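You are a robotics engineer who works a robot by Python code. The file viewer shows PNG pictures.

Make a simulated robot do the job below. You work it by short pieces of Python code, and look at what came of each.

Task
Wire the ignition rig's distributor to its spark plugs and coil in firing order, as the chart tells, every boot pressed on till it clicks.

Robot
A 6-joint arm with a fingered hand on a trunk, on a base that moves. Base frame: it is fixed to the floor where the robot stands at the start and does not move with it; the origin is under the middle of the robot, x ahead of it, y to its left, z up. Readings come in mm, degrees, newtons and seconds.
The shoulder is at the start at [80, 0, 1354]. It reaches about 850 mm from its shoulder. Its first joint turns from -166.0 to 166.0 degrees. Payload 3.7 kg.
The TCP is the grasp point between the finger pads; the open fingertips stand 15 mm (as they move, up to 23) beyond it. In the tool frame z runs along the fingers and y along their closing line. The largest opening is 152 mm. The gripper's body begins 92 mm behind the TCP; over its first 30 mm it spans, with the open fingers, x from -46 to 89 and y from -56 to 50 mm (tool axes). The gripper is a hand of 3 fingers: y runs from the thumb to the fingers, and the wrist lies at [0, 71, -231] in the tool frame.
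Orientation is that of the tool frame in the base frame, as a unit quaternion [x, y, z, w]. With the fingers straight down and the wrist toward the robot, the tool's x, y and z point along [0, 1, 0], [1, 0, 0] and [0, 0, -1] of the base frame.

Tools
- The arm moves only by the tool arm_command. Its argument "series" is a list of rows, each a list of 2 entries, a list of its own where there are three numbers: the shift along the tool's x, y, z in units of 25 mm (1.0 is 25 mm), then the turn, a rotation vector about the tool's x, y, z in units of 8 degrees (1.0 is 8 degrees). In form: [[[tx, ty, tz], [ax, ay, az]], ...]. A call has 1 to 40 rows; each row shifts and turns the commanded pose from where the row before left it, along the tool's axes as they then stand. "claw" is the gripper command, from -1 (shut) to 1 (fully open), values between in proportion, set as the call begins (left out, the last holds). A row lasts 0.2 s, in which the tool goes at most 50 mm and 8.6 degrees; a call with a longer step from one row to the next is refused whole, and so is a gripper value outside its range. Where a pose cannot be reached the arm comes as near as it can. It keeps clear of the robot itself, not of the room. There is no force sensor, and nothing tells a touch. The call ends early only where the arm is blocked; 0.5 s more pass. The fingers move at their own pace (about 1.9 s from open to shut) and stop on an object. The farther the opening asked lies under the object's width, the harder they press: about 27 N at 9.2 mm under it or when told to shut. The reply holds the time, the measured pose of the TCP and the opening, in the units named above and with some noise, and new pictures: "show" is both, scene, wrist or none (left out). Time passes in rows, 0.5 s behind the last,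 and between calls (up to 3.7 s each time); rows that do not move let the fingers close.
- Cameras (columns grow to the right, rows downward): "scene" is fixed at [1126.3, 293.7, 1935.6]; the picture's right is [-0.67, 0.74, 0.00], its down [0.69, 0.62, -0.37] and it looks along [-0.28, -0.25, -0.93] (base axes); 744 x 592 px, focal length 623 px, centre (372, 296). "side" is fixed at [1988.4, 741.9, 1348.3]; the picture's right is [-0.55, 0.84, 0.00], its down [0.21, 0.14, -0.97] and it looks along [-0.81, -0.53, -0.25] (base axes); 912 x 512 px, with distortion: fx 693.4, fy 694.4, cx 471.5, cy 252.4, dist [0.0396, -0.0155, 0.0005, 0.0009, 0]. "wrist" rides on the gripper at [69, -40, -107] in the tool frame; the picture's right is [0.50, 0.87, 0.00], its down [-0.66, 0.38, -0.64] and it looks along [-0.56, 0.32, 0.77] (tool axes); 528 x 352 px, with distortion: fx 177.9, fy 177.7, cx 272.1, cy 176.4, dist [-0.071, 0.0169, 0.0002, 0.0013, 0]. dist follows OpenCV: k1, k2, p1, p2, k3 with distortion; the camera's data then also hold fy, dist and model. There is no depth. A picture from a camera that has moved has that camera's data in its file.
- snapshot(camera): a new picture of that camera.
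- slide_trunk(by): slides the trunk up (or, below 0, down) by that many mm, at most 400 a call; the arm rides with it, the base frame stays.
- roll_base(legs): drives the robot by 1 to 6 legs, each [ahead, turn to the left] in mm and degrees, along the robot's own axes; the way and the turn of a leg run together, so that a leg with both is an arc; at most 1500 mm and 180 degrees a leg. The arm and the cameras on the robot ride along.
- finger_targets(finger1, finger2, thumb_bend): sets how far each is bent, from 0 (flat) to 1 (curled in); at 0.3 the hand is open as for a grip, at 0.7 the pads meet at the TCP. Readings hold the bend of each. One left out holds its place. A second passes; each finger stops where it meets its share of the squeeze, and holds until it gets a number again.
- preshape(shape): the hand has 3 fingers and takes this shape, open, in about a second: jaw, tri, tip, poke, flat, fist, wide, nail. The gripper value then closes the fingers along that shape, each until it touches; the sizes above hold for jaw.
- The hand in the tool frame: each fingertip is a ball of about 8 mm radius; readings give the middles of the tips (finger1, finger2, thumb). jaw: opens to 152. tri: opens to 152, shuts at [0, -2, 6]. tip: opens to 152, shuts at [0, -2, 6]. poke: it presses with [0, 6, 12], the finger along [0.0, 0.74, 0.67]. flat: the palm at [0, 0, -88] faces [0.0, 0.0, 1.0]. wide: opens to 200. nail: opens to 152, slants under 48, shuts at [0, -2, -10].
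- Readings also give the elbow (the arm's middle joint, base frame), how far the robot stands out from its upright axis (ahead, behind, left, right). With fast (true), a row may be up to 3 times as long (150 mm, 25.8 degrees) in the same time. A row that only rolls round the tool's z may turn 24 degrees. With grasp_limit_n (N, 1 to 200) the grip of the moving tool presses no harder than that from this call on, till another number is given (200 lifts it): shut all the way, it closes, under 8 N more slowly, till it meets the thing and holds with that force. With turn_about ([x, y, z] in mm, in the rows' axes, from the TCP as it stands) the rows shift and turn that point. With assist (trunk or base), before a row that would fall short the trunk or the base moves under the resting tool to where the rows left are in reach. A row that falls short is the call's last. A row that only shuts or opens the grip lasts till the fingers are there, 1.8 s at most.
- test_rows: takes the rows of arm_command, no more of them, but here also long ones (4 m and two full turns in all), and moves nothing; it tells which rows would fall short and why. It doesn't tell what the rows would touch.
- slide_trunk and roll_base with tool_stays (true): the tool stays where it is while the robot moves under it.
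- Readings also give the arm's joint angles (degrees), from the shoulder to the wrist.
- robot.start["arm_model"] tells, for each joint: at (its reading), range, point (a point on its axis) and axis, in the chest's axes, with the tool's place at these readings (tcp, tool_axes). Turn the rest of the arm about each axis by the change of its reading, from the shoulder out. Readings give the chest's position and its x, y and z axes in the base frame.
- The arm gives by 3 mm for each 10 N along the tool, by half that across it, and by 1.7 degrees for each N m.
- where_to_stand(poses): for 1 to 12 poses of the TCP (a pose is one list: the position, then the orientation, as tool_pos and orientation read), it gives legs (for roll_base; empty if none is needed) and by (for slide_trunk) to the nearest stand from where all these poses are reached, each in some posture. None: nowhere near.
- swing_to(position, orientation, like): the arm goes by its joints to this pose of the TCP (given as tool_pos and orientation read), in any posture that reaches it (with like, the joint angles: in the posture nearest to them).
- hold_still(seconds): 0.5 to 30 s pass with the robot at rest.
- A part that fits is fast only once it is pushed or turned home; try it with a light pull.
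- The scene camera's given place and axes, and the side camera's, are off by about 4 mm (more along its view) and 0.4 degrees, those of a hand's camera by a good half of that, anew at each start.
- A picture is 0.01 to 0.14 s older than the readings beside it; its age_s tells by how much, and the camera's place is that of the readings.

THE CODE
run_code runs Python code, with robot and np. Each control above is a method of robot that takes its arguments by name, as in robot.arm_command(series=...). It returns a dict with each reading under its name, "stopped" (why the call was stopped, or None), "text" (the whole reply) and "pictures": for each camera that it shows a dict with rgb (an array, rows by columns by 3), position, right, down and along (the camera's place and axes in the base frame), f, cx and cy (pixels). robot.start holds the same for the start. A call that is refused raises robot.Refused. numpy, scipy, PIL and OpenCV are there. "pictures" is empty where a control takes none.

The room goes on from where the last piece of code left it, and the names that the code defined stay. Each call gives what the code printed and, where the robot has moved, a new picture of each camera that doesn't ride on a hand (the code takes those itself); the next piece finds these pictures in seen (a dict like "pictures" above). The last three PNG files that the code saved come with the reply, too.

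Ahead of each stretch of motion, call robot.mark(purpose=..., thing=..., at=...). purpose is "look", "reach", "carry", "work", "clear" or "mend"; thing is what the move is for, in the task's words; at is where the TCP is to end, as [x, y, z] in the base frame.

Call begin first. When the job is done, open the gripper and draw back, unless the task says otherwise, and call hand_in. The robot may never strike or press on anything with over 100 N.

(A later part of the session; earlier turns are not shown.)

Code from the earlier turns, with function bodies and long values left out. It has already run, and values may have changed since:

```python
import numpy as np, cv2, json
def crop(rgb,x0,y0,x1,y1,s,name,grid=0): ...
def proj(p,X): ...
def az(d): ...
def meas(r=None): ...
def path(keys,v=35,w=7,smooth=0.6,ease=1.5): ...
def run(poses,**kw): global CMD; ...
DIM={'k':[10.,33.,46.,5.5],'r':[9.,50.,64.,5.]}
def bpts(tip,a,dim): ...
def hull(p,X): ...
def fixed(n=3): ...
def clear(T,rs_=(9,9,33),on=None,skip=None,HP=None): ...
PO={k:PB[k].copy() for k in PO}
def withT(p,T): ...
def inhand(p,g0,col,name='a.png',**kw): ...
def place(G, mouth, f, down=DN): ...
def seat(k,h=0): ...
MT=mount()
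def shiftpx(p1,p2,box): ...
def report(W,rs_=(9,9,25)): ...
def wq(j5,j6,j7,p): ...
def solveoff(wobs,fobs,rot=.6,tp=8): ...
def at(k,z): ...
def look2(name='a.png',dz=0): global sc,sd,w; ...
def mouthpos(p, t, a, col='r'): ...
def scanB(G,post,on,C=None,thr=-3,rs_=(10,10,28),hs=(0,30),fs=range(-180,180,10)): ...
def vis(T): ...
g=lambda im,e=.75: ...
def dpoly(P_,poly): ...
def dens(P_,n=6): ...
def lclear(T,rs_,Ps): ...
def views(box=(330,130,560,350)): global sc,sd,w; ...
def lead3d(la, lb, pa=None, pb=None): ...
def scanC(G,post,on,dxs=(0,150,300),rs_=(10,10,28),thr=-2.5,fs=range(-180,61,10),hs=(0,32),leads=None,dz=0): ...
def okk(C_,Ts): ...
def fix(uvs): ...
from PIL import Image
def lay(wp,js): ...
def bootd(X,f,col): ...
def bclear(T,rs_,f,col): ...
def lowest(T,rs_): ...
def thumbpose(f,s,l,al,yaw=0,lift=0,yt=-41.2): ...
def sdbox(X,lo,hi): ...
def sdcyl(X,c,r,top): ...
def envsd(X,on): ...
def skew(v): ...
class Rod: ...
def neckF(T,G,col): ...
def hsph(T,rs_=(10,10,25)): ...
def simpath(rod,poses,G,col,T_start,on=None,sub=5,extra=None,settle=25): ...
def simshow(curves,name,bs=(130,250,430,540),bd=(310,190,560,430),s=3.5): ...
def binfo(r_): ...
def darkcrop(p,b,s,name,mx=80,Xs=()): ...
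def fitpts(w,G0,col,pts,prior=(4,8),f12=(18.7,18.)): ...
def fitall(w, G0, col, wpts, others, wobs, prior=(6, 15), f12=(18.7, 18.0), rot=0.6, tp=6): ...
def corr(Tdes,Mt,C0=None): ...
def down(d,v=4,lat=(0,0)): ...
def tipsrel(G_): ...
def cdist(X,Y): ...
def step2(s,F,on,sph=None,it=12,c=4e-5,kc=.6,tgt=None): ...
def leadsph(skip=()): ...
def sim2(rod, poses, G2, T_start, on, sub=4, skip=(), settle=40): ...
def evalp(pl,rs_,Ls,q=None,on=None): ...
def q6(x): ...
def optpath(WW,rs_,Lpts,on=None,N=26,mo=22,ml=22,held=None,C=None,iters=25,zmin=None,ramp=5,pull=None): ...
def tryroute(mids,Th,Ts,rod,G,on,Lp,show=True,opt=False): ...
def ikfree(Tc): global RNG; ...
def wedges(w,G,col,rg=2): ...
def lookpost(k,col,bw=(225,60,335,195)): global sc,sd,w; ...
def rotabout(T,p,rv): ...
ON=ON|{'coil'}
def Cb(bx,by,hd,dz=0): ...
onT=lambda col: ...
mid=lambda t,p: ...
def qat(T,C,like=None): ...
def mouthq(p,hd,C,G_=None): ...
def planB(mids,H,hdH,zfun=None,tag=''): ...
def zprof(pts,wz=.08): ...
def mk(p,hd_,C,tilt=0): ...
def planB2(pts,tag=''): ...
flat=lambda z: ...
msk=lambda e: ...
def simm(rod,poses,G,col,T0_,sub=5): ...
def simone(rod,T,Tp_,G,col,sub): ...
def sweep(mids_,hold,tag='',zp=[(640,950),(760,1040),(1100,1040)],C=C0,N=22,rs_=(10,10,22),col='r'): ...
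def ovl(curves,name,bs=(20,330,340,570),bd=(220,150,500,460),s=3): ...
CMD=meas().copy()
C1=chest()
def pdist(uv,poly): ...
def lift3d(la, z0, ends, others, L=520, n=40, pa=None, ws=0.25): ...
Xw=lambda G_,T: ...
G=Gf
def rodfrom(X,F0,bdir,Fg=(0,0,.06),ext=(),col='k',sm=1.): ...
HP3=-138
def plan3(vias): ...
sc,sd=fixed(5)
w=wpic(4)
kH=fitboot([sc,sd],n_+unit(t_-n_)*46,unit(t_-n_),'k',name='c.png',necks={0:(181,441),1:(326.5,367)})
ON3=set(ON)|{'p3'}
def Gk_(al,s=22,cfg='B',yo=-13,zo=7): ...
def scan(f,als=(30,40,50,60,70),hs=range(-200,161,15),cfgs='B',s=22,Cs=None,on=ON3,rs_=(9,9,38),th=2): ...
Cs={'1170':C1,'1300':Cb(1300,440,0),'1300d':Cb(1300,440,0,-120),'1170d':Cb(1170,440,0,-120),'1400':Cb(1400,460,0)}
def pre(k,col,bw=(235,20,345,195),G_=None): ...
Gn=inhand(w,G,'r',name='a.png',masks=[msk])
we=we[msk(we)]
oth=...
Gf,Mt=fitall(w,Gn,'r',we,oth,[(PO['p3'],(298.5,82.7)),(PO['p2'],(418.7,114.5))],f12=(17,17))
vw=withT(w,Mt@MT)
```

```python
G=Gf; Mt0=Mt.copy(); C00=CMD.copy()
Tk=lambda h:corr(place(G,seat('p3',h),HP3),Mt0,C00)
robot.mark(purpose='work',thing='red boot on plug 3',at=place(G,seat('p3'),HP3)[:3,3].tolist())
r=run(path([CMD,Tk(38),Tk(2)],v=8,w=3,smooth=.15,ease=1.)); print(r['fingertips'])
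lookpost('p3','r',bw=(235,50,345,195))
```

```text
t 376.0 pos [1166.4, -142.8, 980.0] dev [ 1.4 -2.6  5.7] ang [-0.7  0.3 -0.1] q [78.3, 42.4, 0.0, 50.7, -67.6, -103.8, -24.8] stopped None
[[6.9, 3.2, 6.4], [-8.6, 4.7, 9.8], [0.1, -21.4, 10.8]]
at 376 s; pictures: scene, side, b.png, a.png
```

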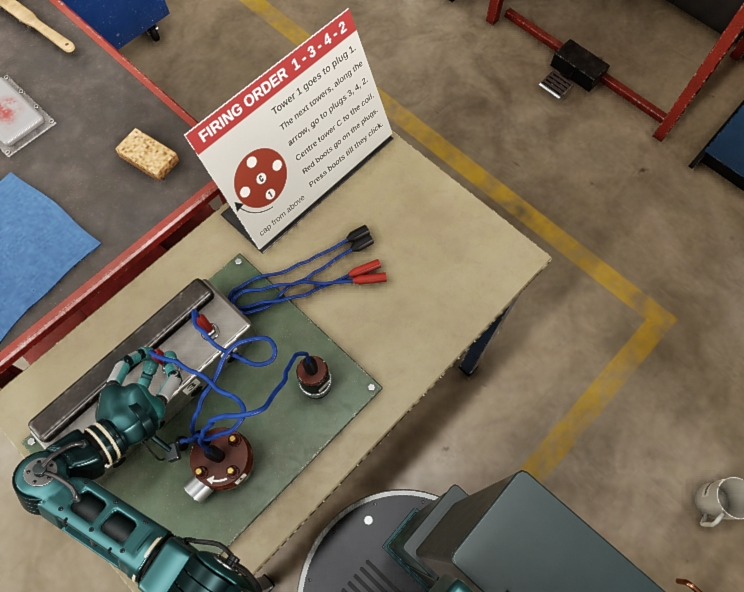

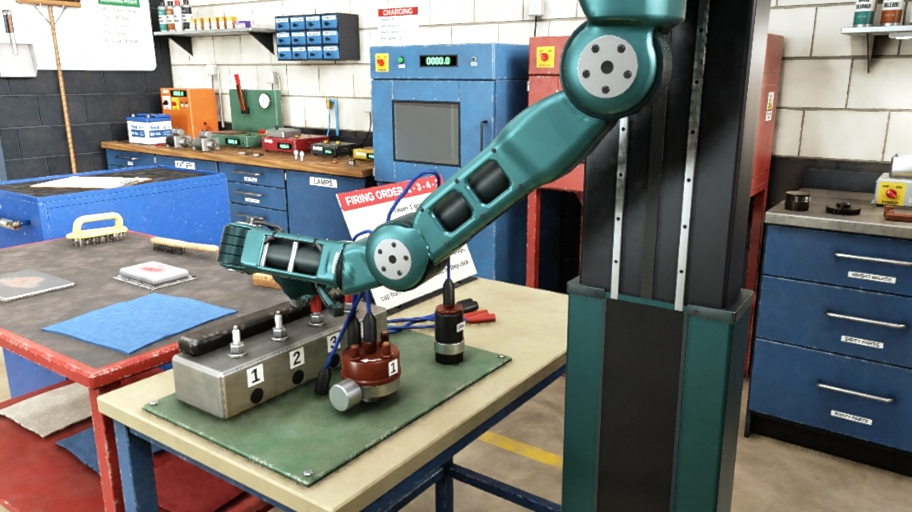

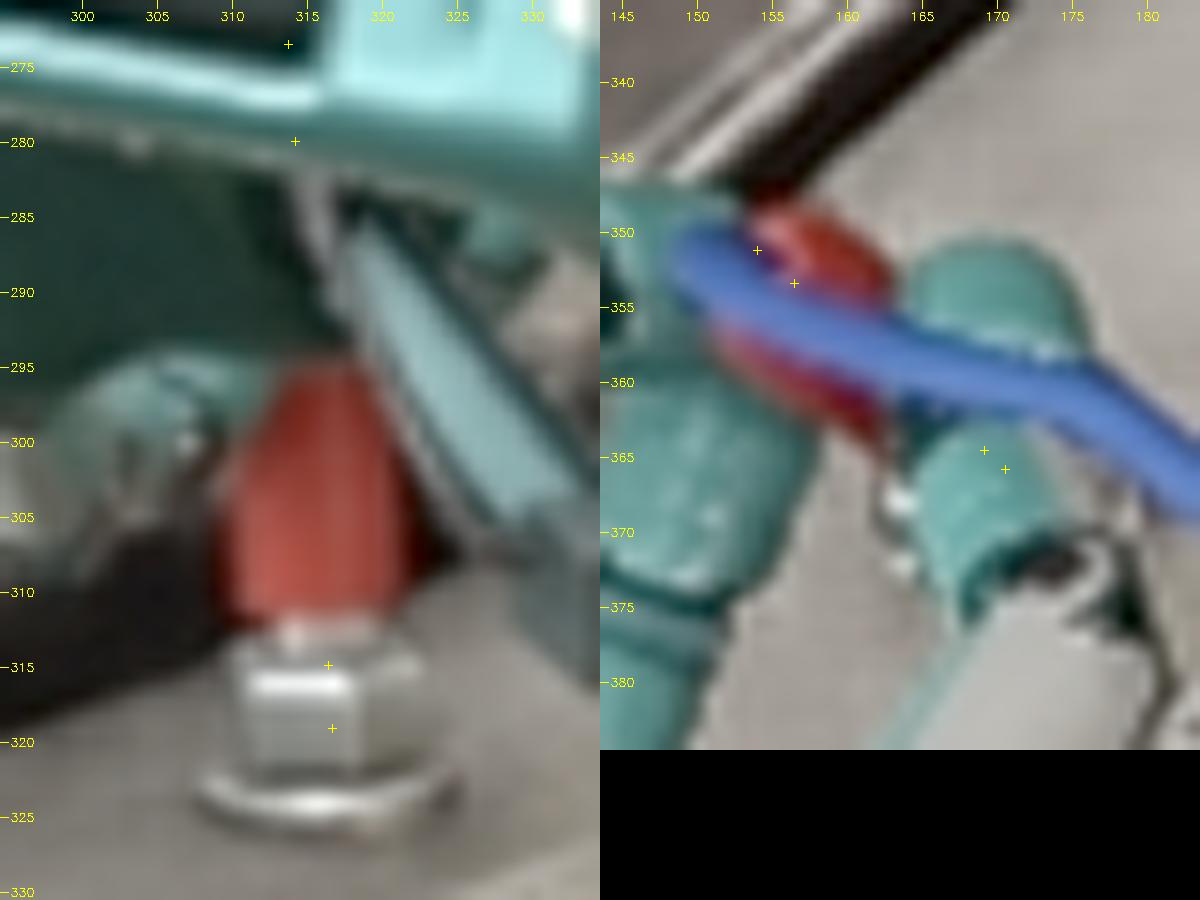

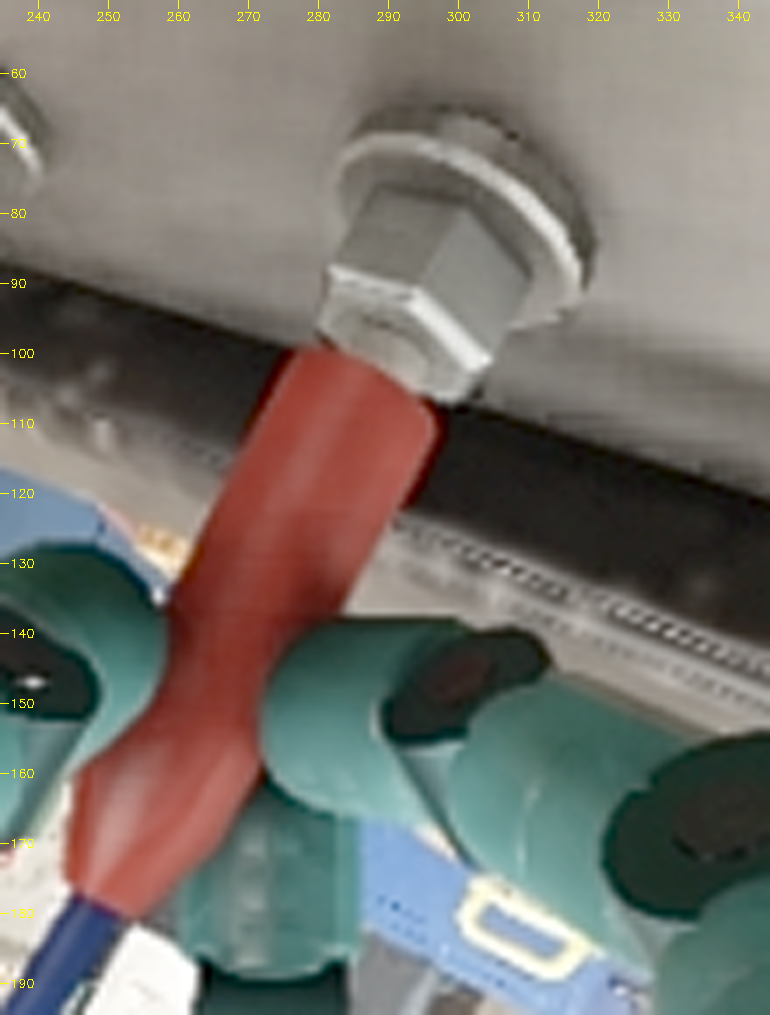

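```python
ts=az(HP3-90)[:2]   # thumb side
print(ts)
r=down(6,v=3,lat=ts*1.2)
lookpost('p3','r',bw=(235,50,345,195))
```

```text
[-0.7  0.7]
t 376.9 pos [1164.8, -141.4, 977.9] dev [ 0.6 -2.1  9.6] ang [-1.1  0.3 -0.1] q [78.3, 42.6, 0.0, 49.6, -67.5, -103.3, -23.6] stopped None
  tips [[4.9, 3.9, 7.0], [-8.2, 5.2, 8.8], [0.2, -22.6, 11.4]]
at 377 s; pictures: scene, side, b.png, a.png
```

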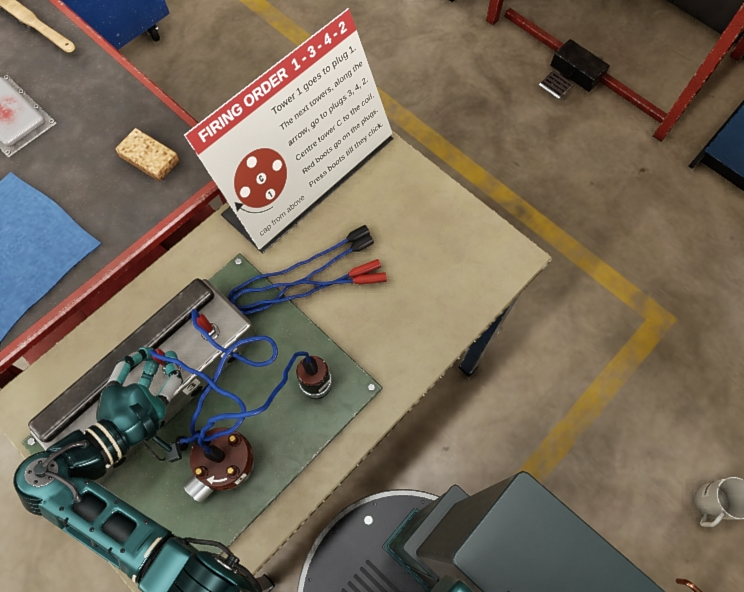

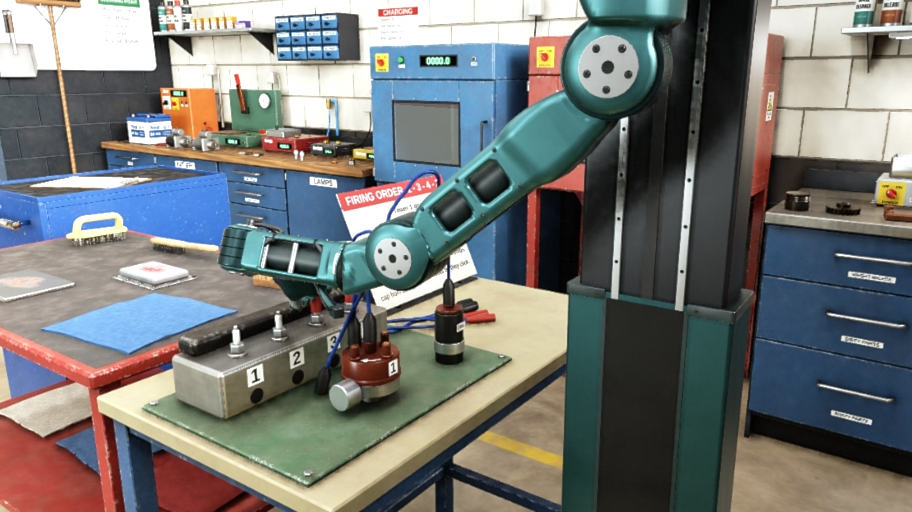

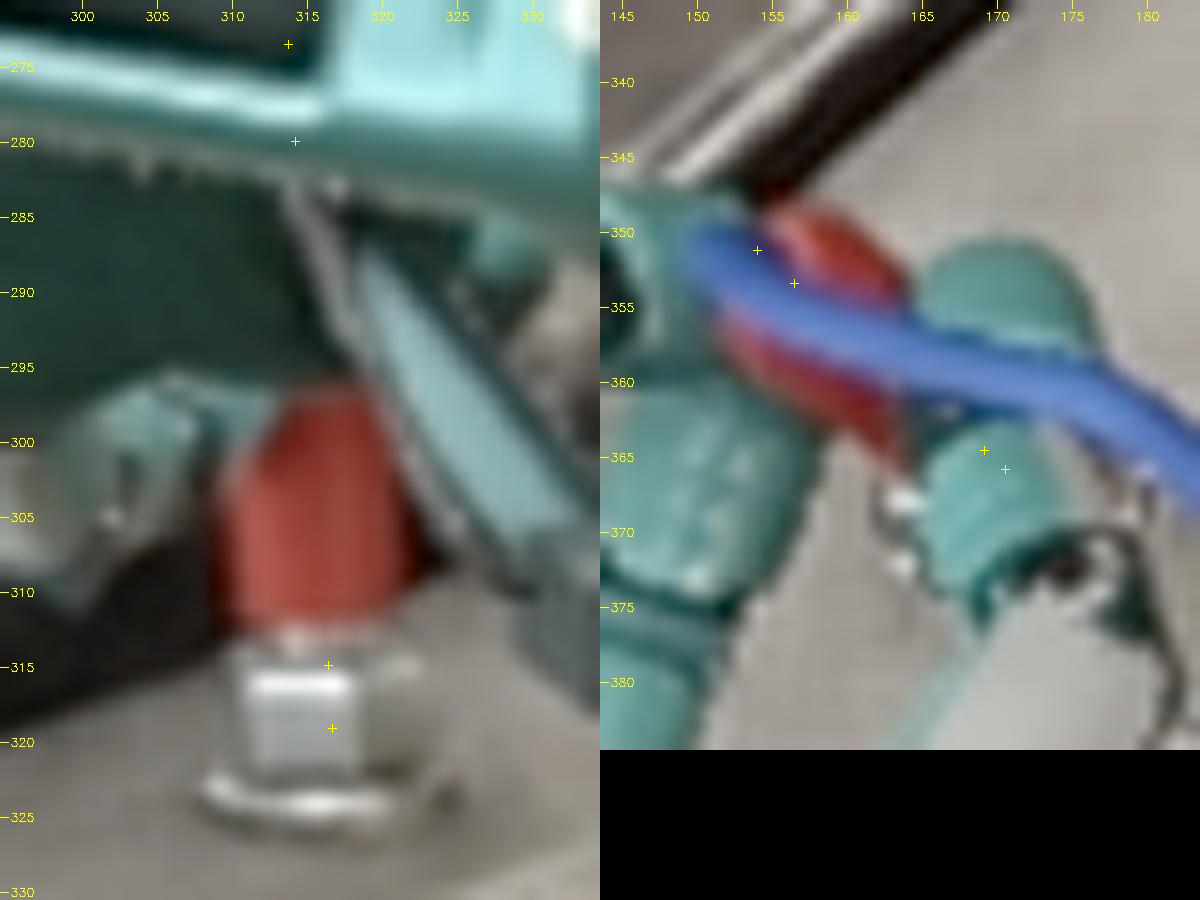

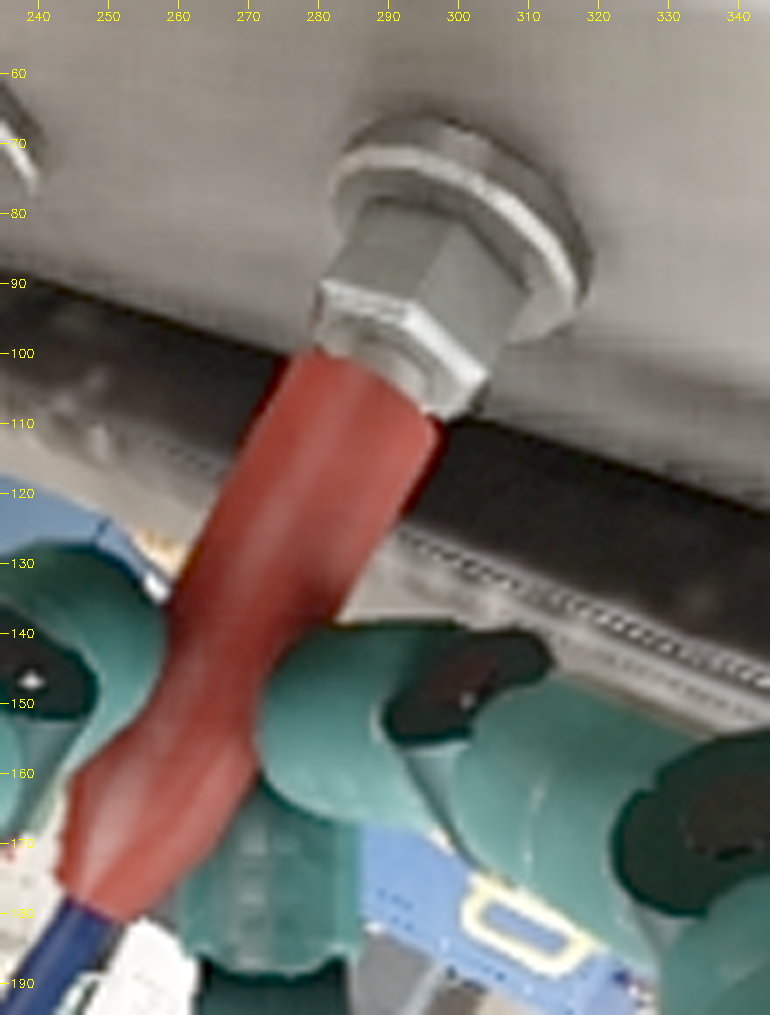

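```python
r=down(4.5,v=3,lat=ts*1.2+az(HP3)[:2]*.8)
lookpost('p3','r',bw=(235,50,345,195))
```

```text
t 377.5 pos [1163.9, -141.2, 971.8] dev [ 1.1 -2.3  8. ] ang [-0.9  0.4  0. ] q [78.4, 42.4, 0.0, 48.9, -67.3, -102.9, -22.9] stopped None
  tips [[6.8, 4.2, 6.9], [-8.2, 5.2, 8.8], [0.2, -22.6, 11.4]]
at 378 s; pictures: scene, side, b.png, a.png
```

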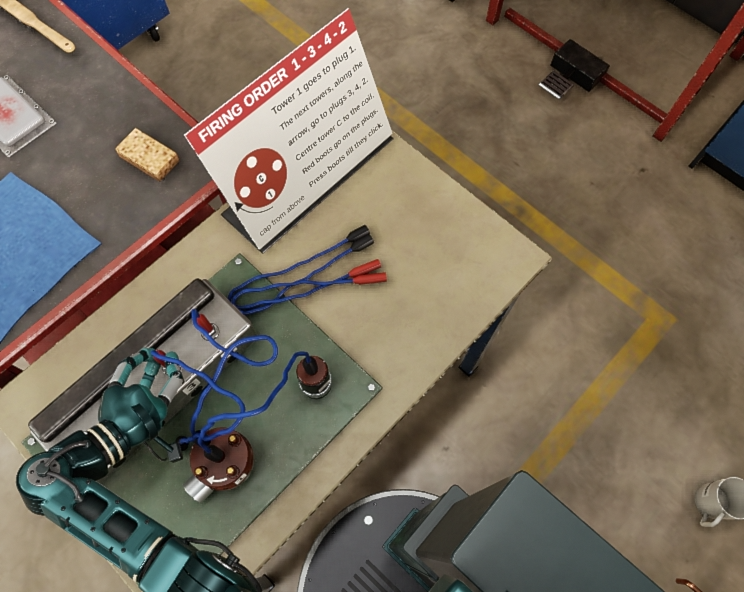

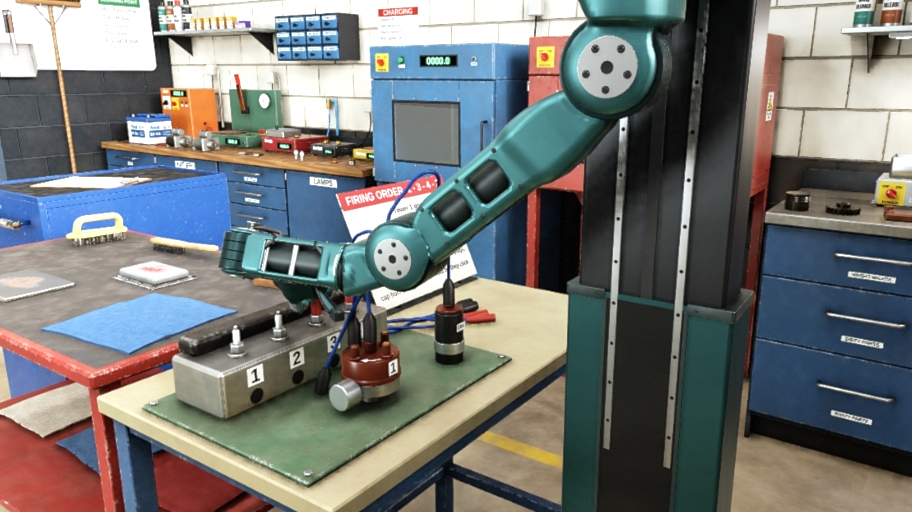

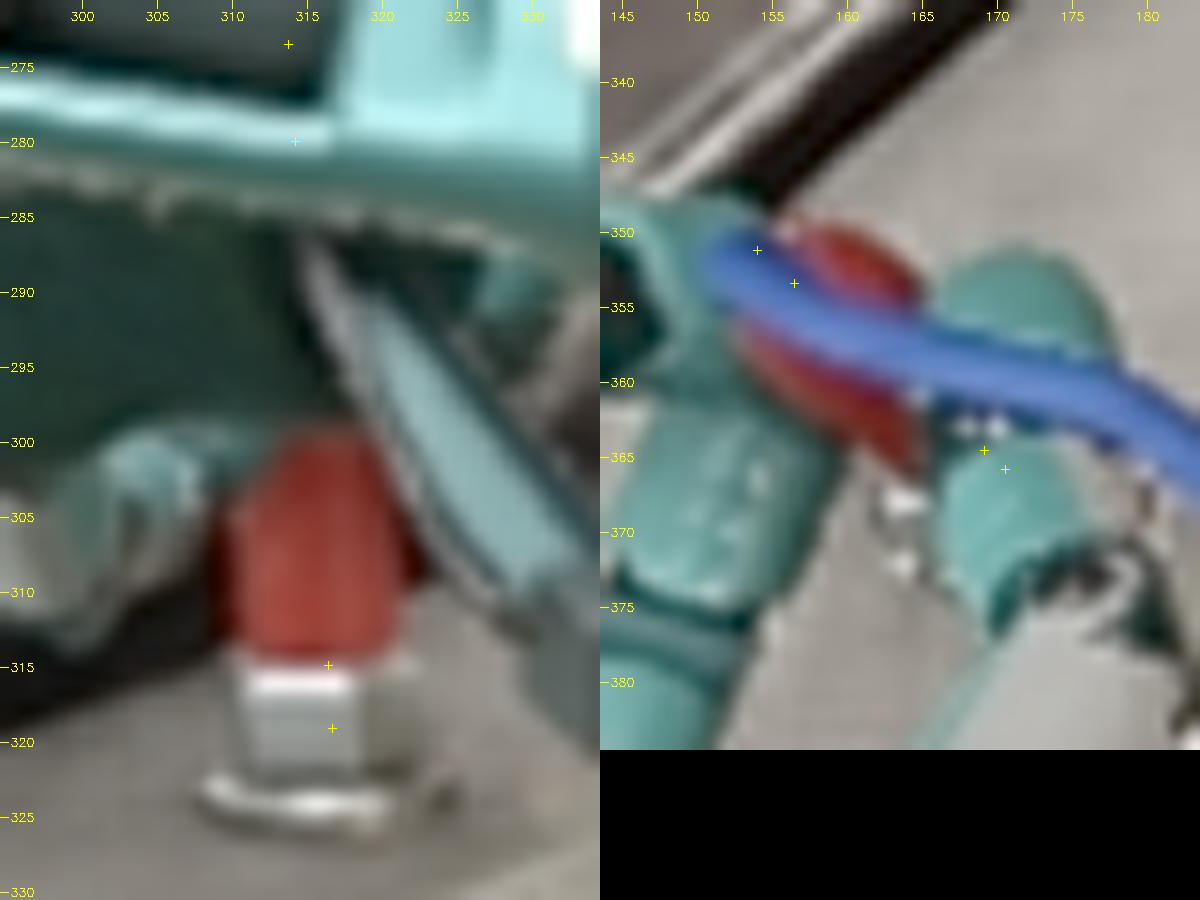

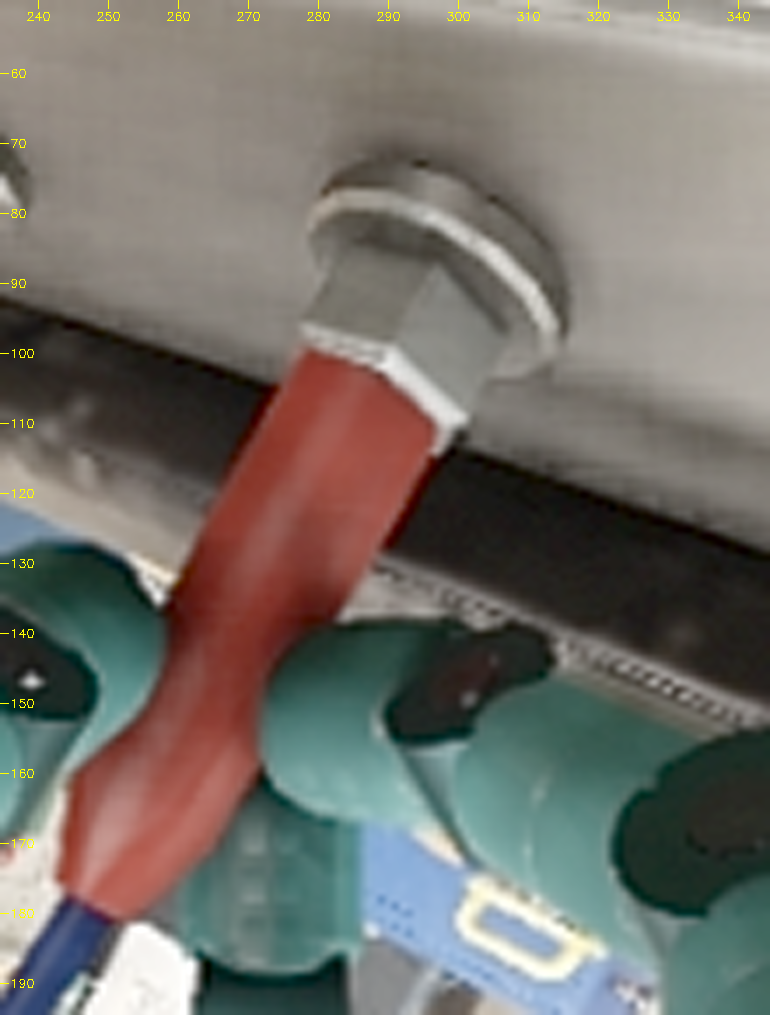

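```python
r=down(-11.5,v=5,lat=(1.0,-1.8))
lookpost('p3','r',bw=(235,50,345,195))
```

```text
t 378.9 pos [1162.8, -143.3, 974.6] dev [-1.  -2.6 -0.7] ang [-0.1 -0.2 -0. ] q [78.6, 42.4, 0.0, 50.4, -67.1, -103.5, -25.0] stopped None
  tips [[8.8, 5.0, 5.9], [-12.7, 7.8, 8.0], [0.3, -20.6, 11.1]]
at 379 s; pictures: scene, side, b.png, a.png
```

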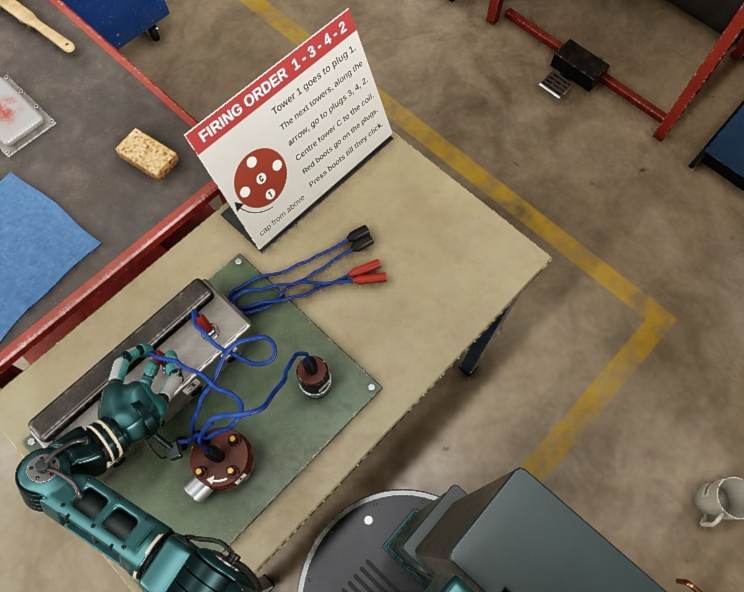

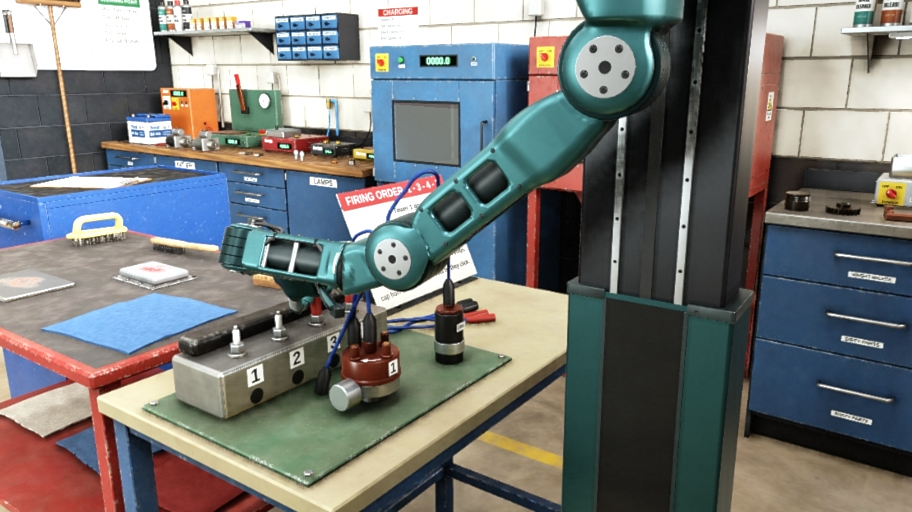

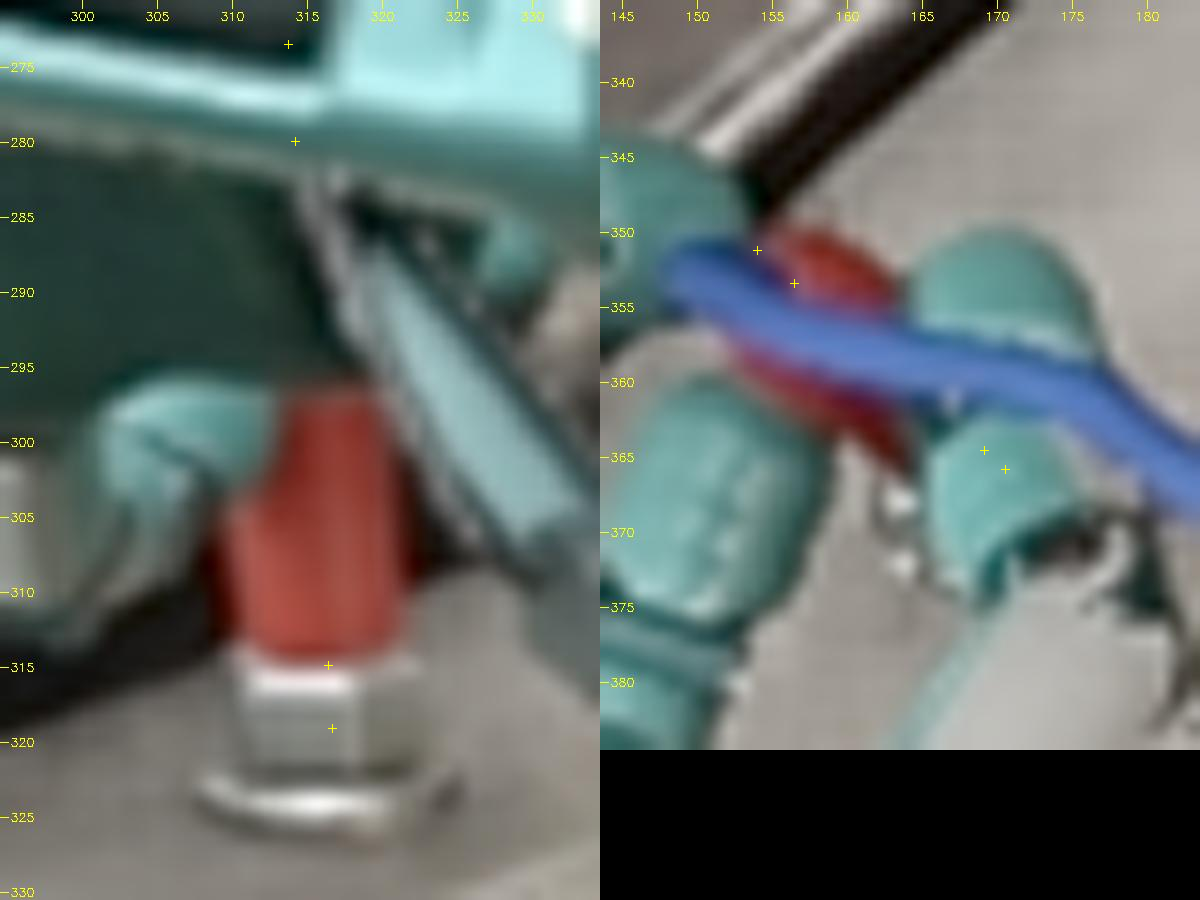

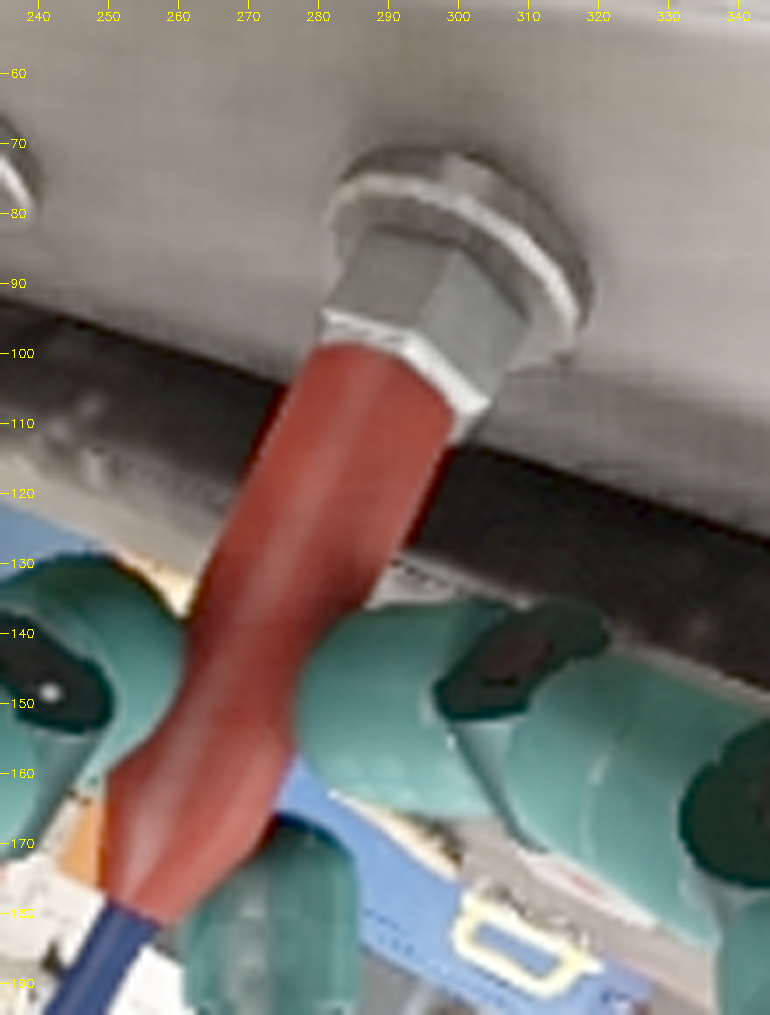

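```python
r=down(-2,v=3)
lookpost('p3','r',bw=(235,50,345,195))
crop(g(sc['rgb'],.7),150,380,270,490,8,'c.png',10)
```

```text
t 379.8 pos [1163.3, -141.0, 975.6] dev [-0.5 -0.3 -1.7] ang [ 0.1 -0.4  0.2] q [78.6, 42.0, 0.0, 51.5, -67.0, -103.6, -25.9] stopped None
  tips [[9.4, 4.9, 9.1], [-13.2, 7.8, 5.0], [0.3, -20.6, 11.1]]
at 380 s; pictures: scene, side, b.png, a.png, c.png
```

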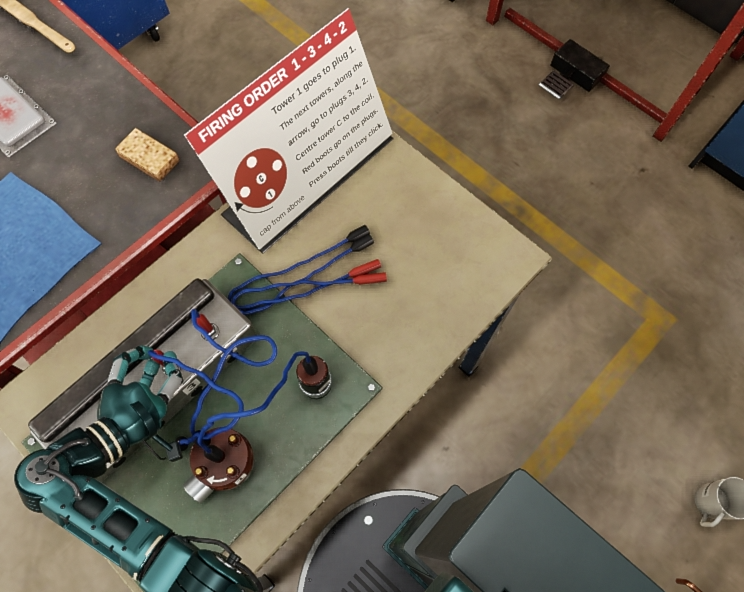

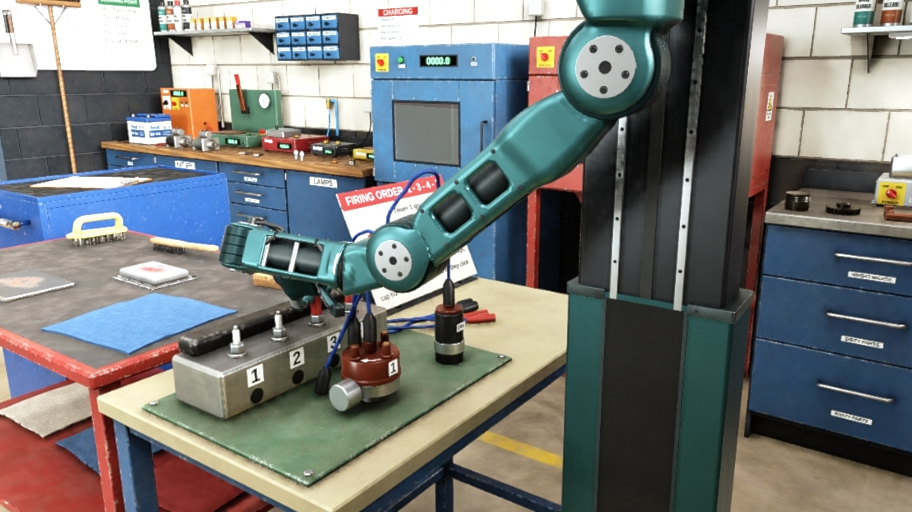

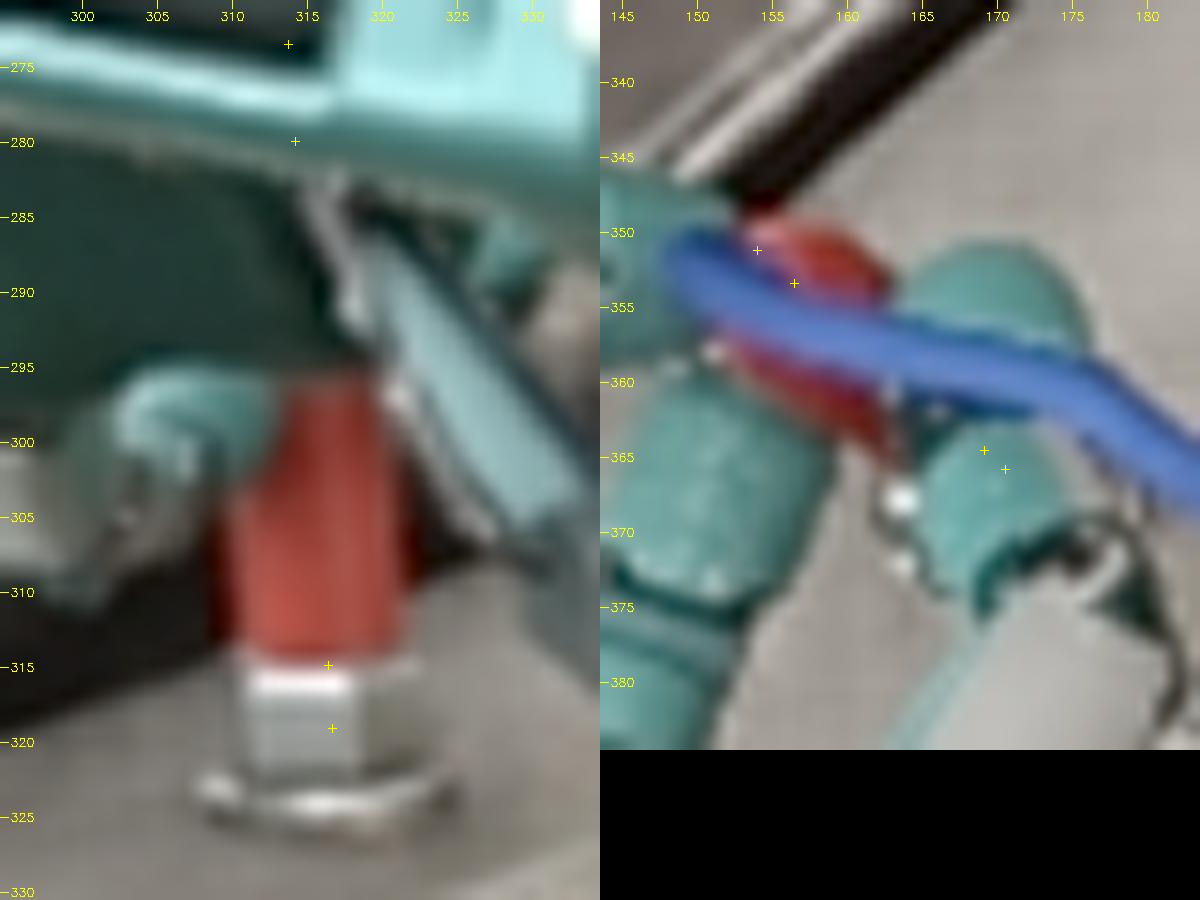

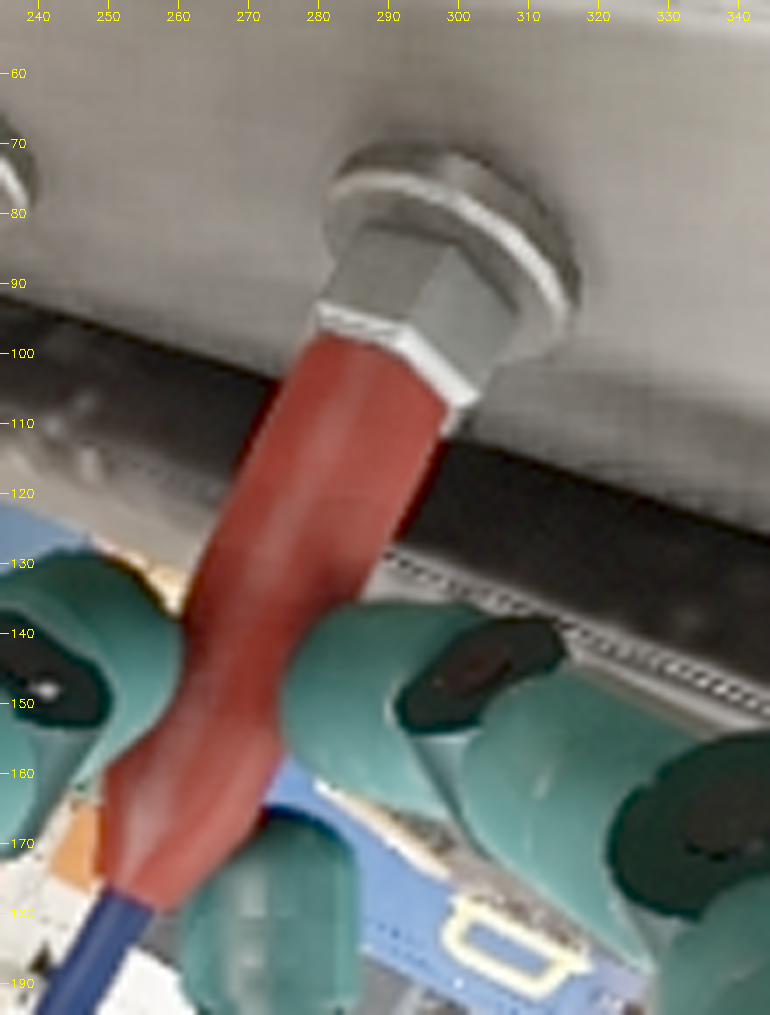

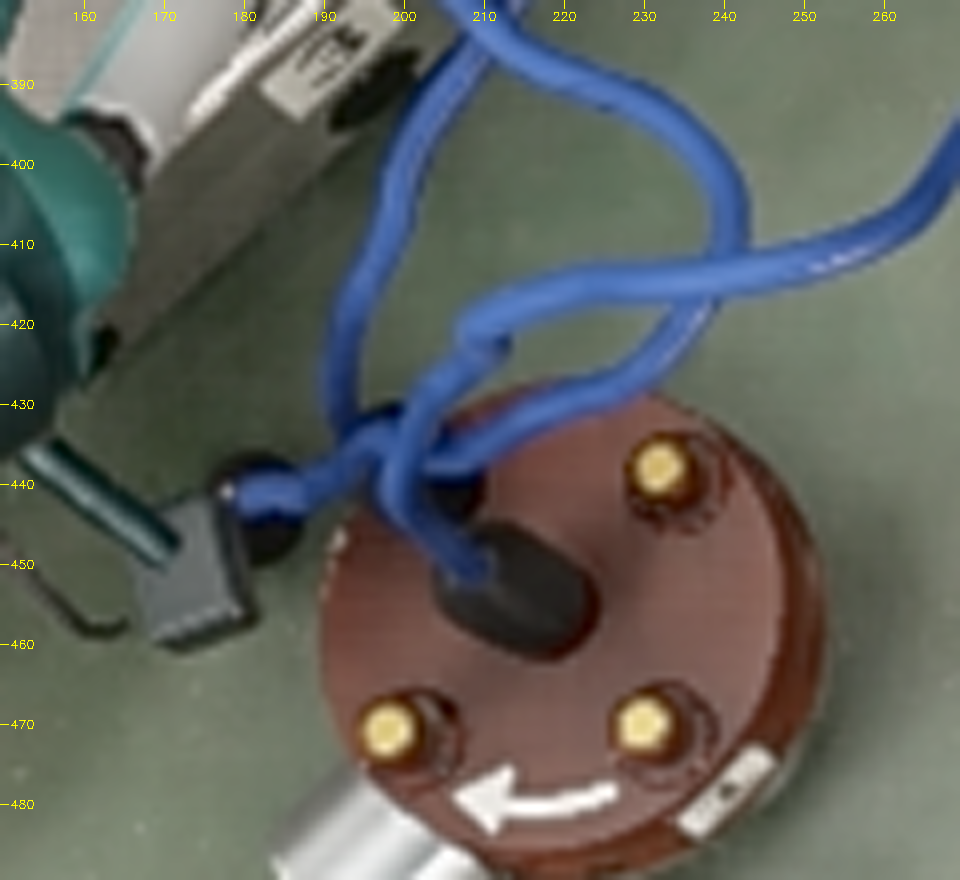

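```python
ON.add('p3'); sc,sd=fixed(6)
crop(g(sd['rgb'],.7),305,280,395,405,9,'a.png',10)
crop(g(sc['rgb'],.7),140,330,280,490,7,'b.png',10)
Image.fromarray(g(w['rgb'],.7)).resize((1320,880),Image.LANCZOS).save('c.png')
```

```text
at 380 s; pictures: a.png, b.png, c.png
```

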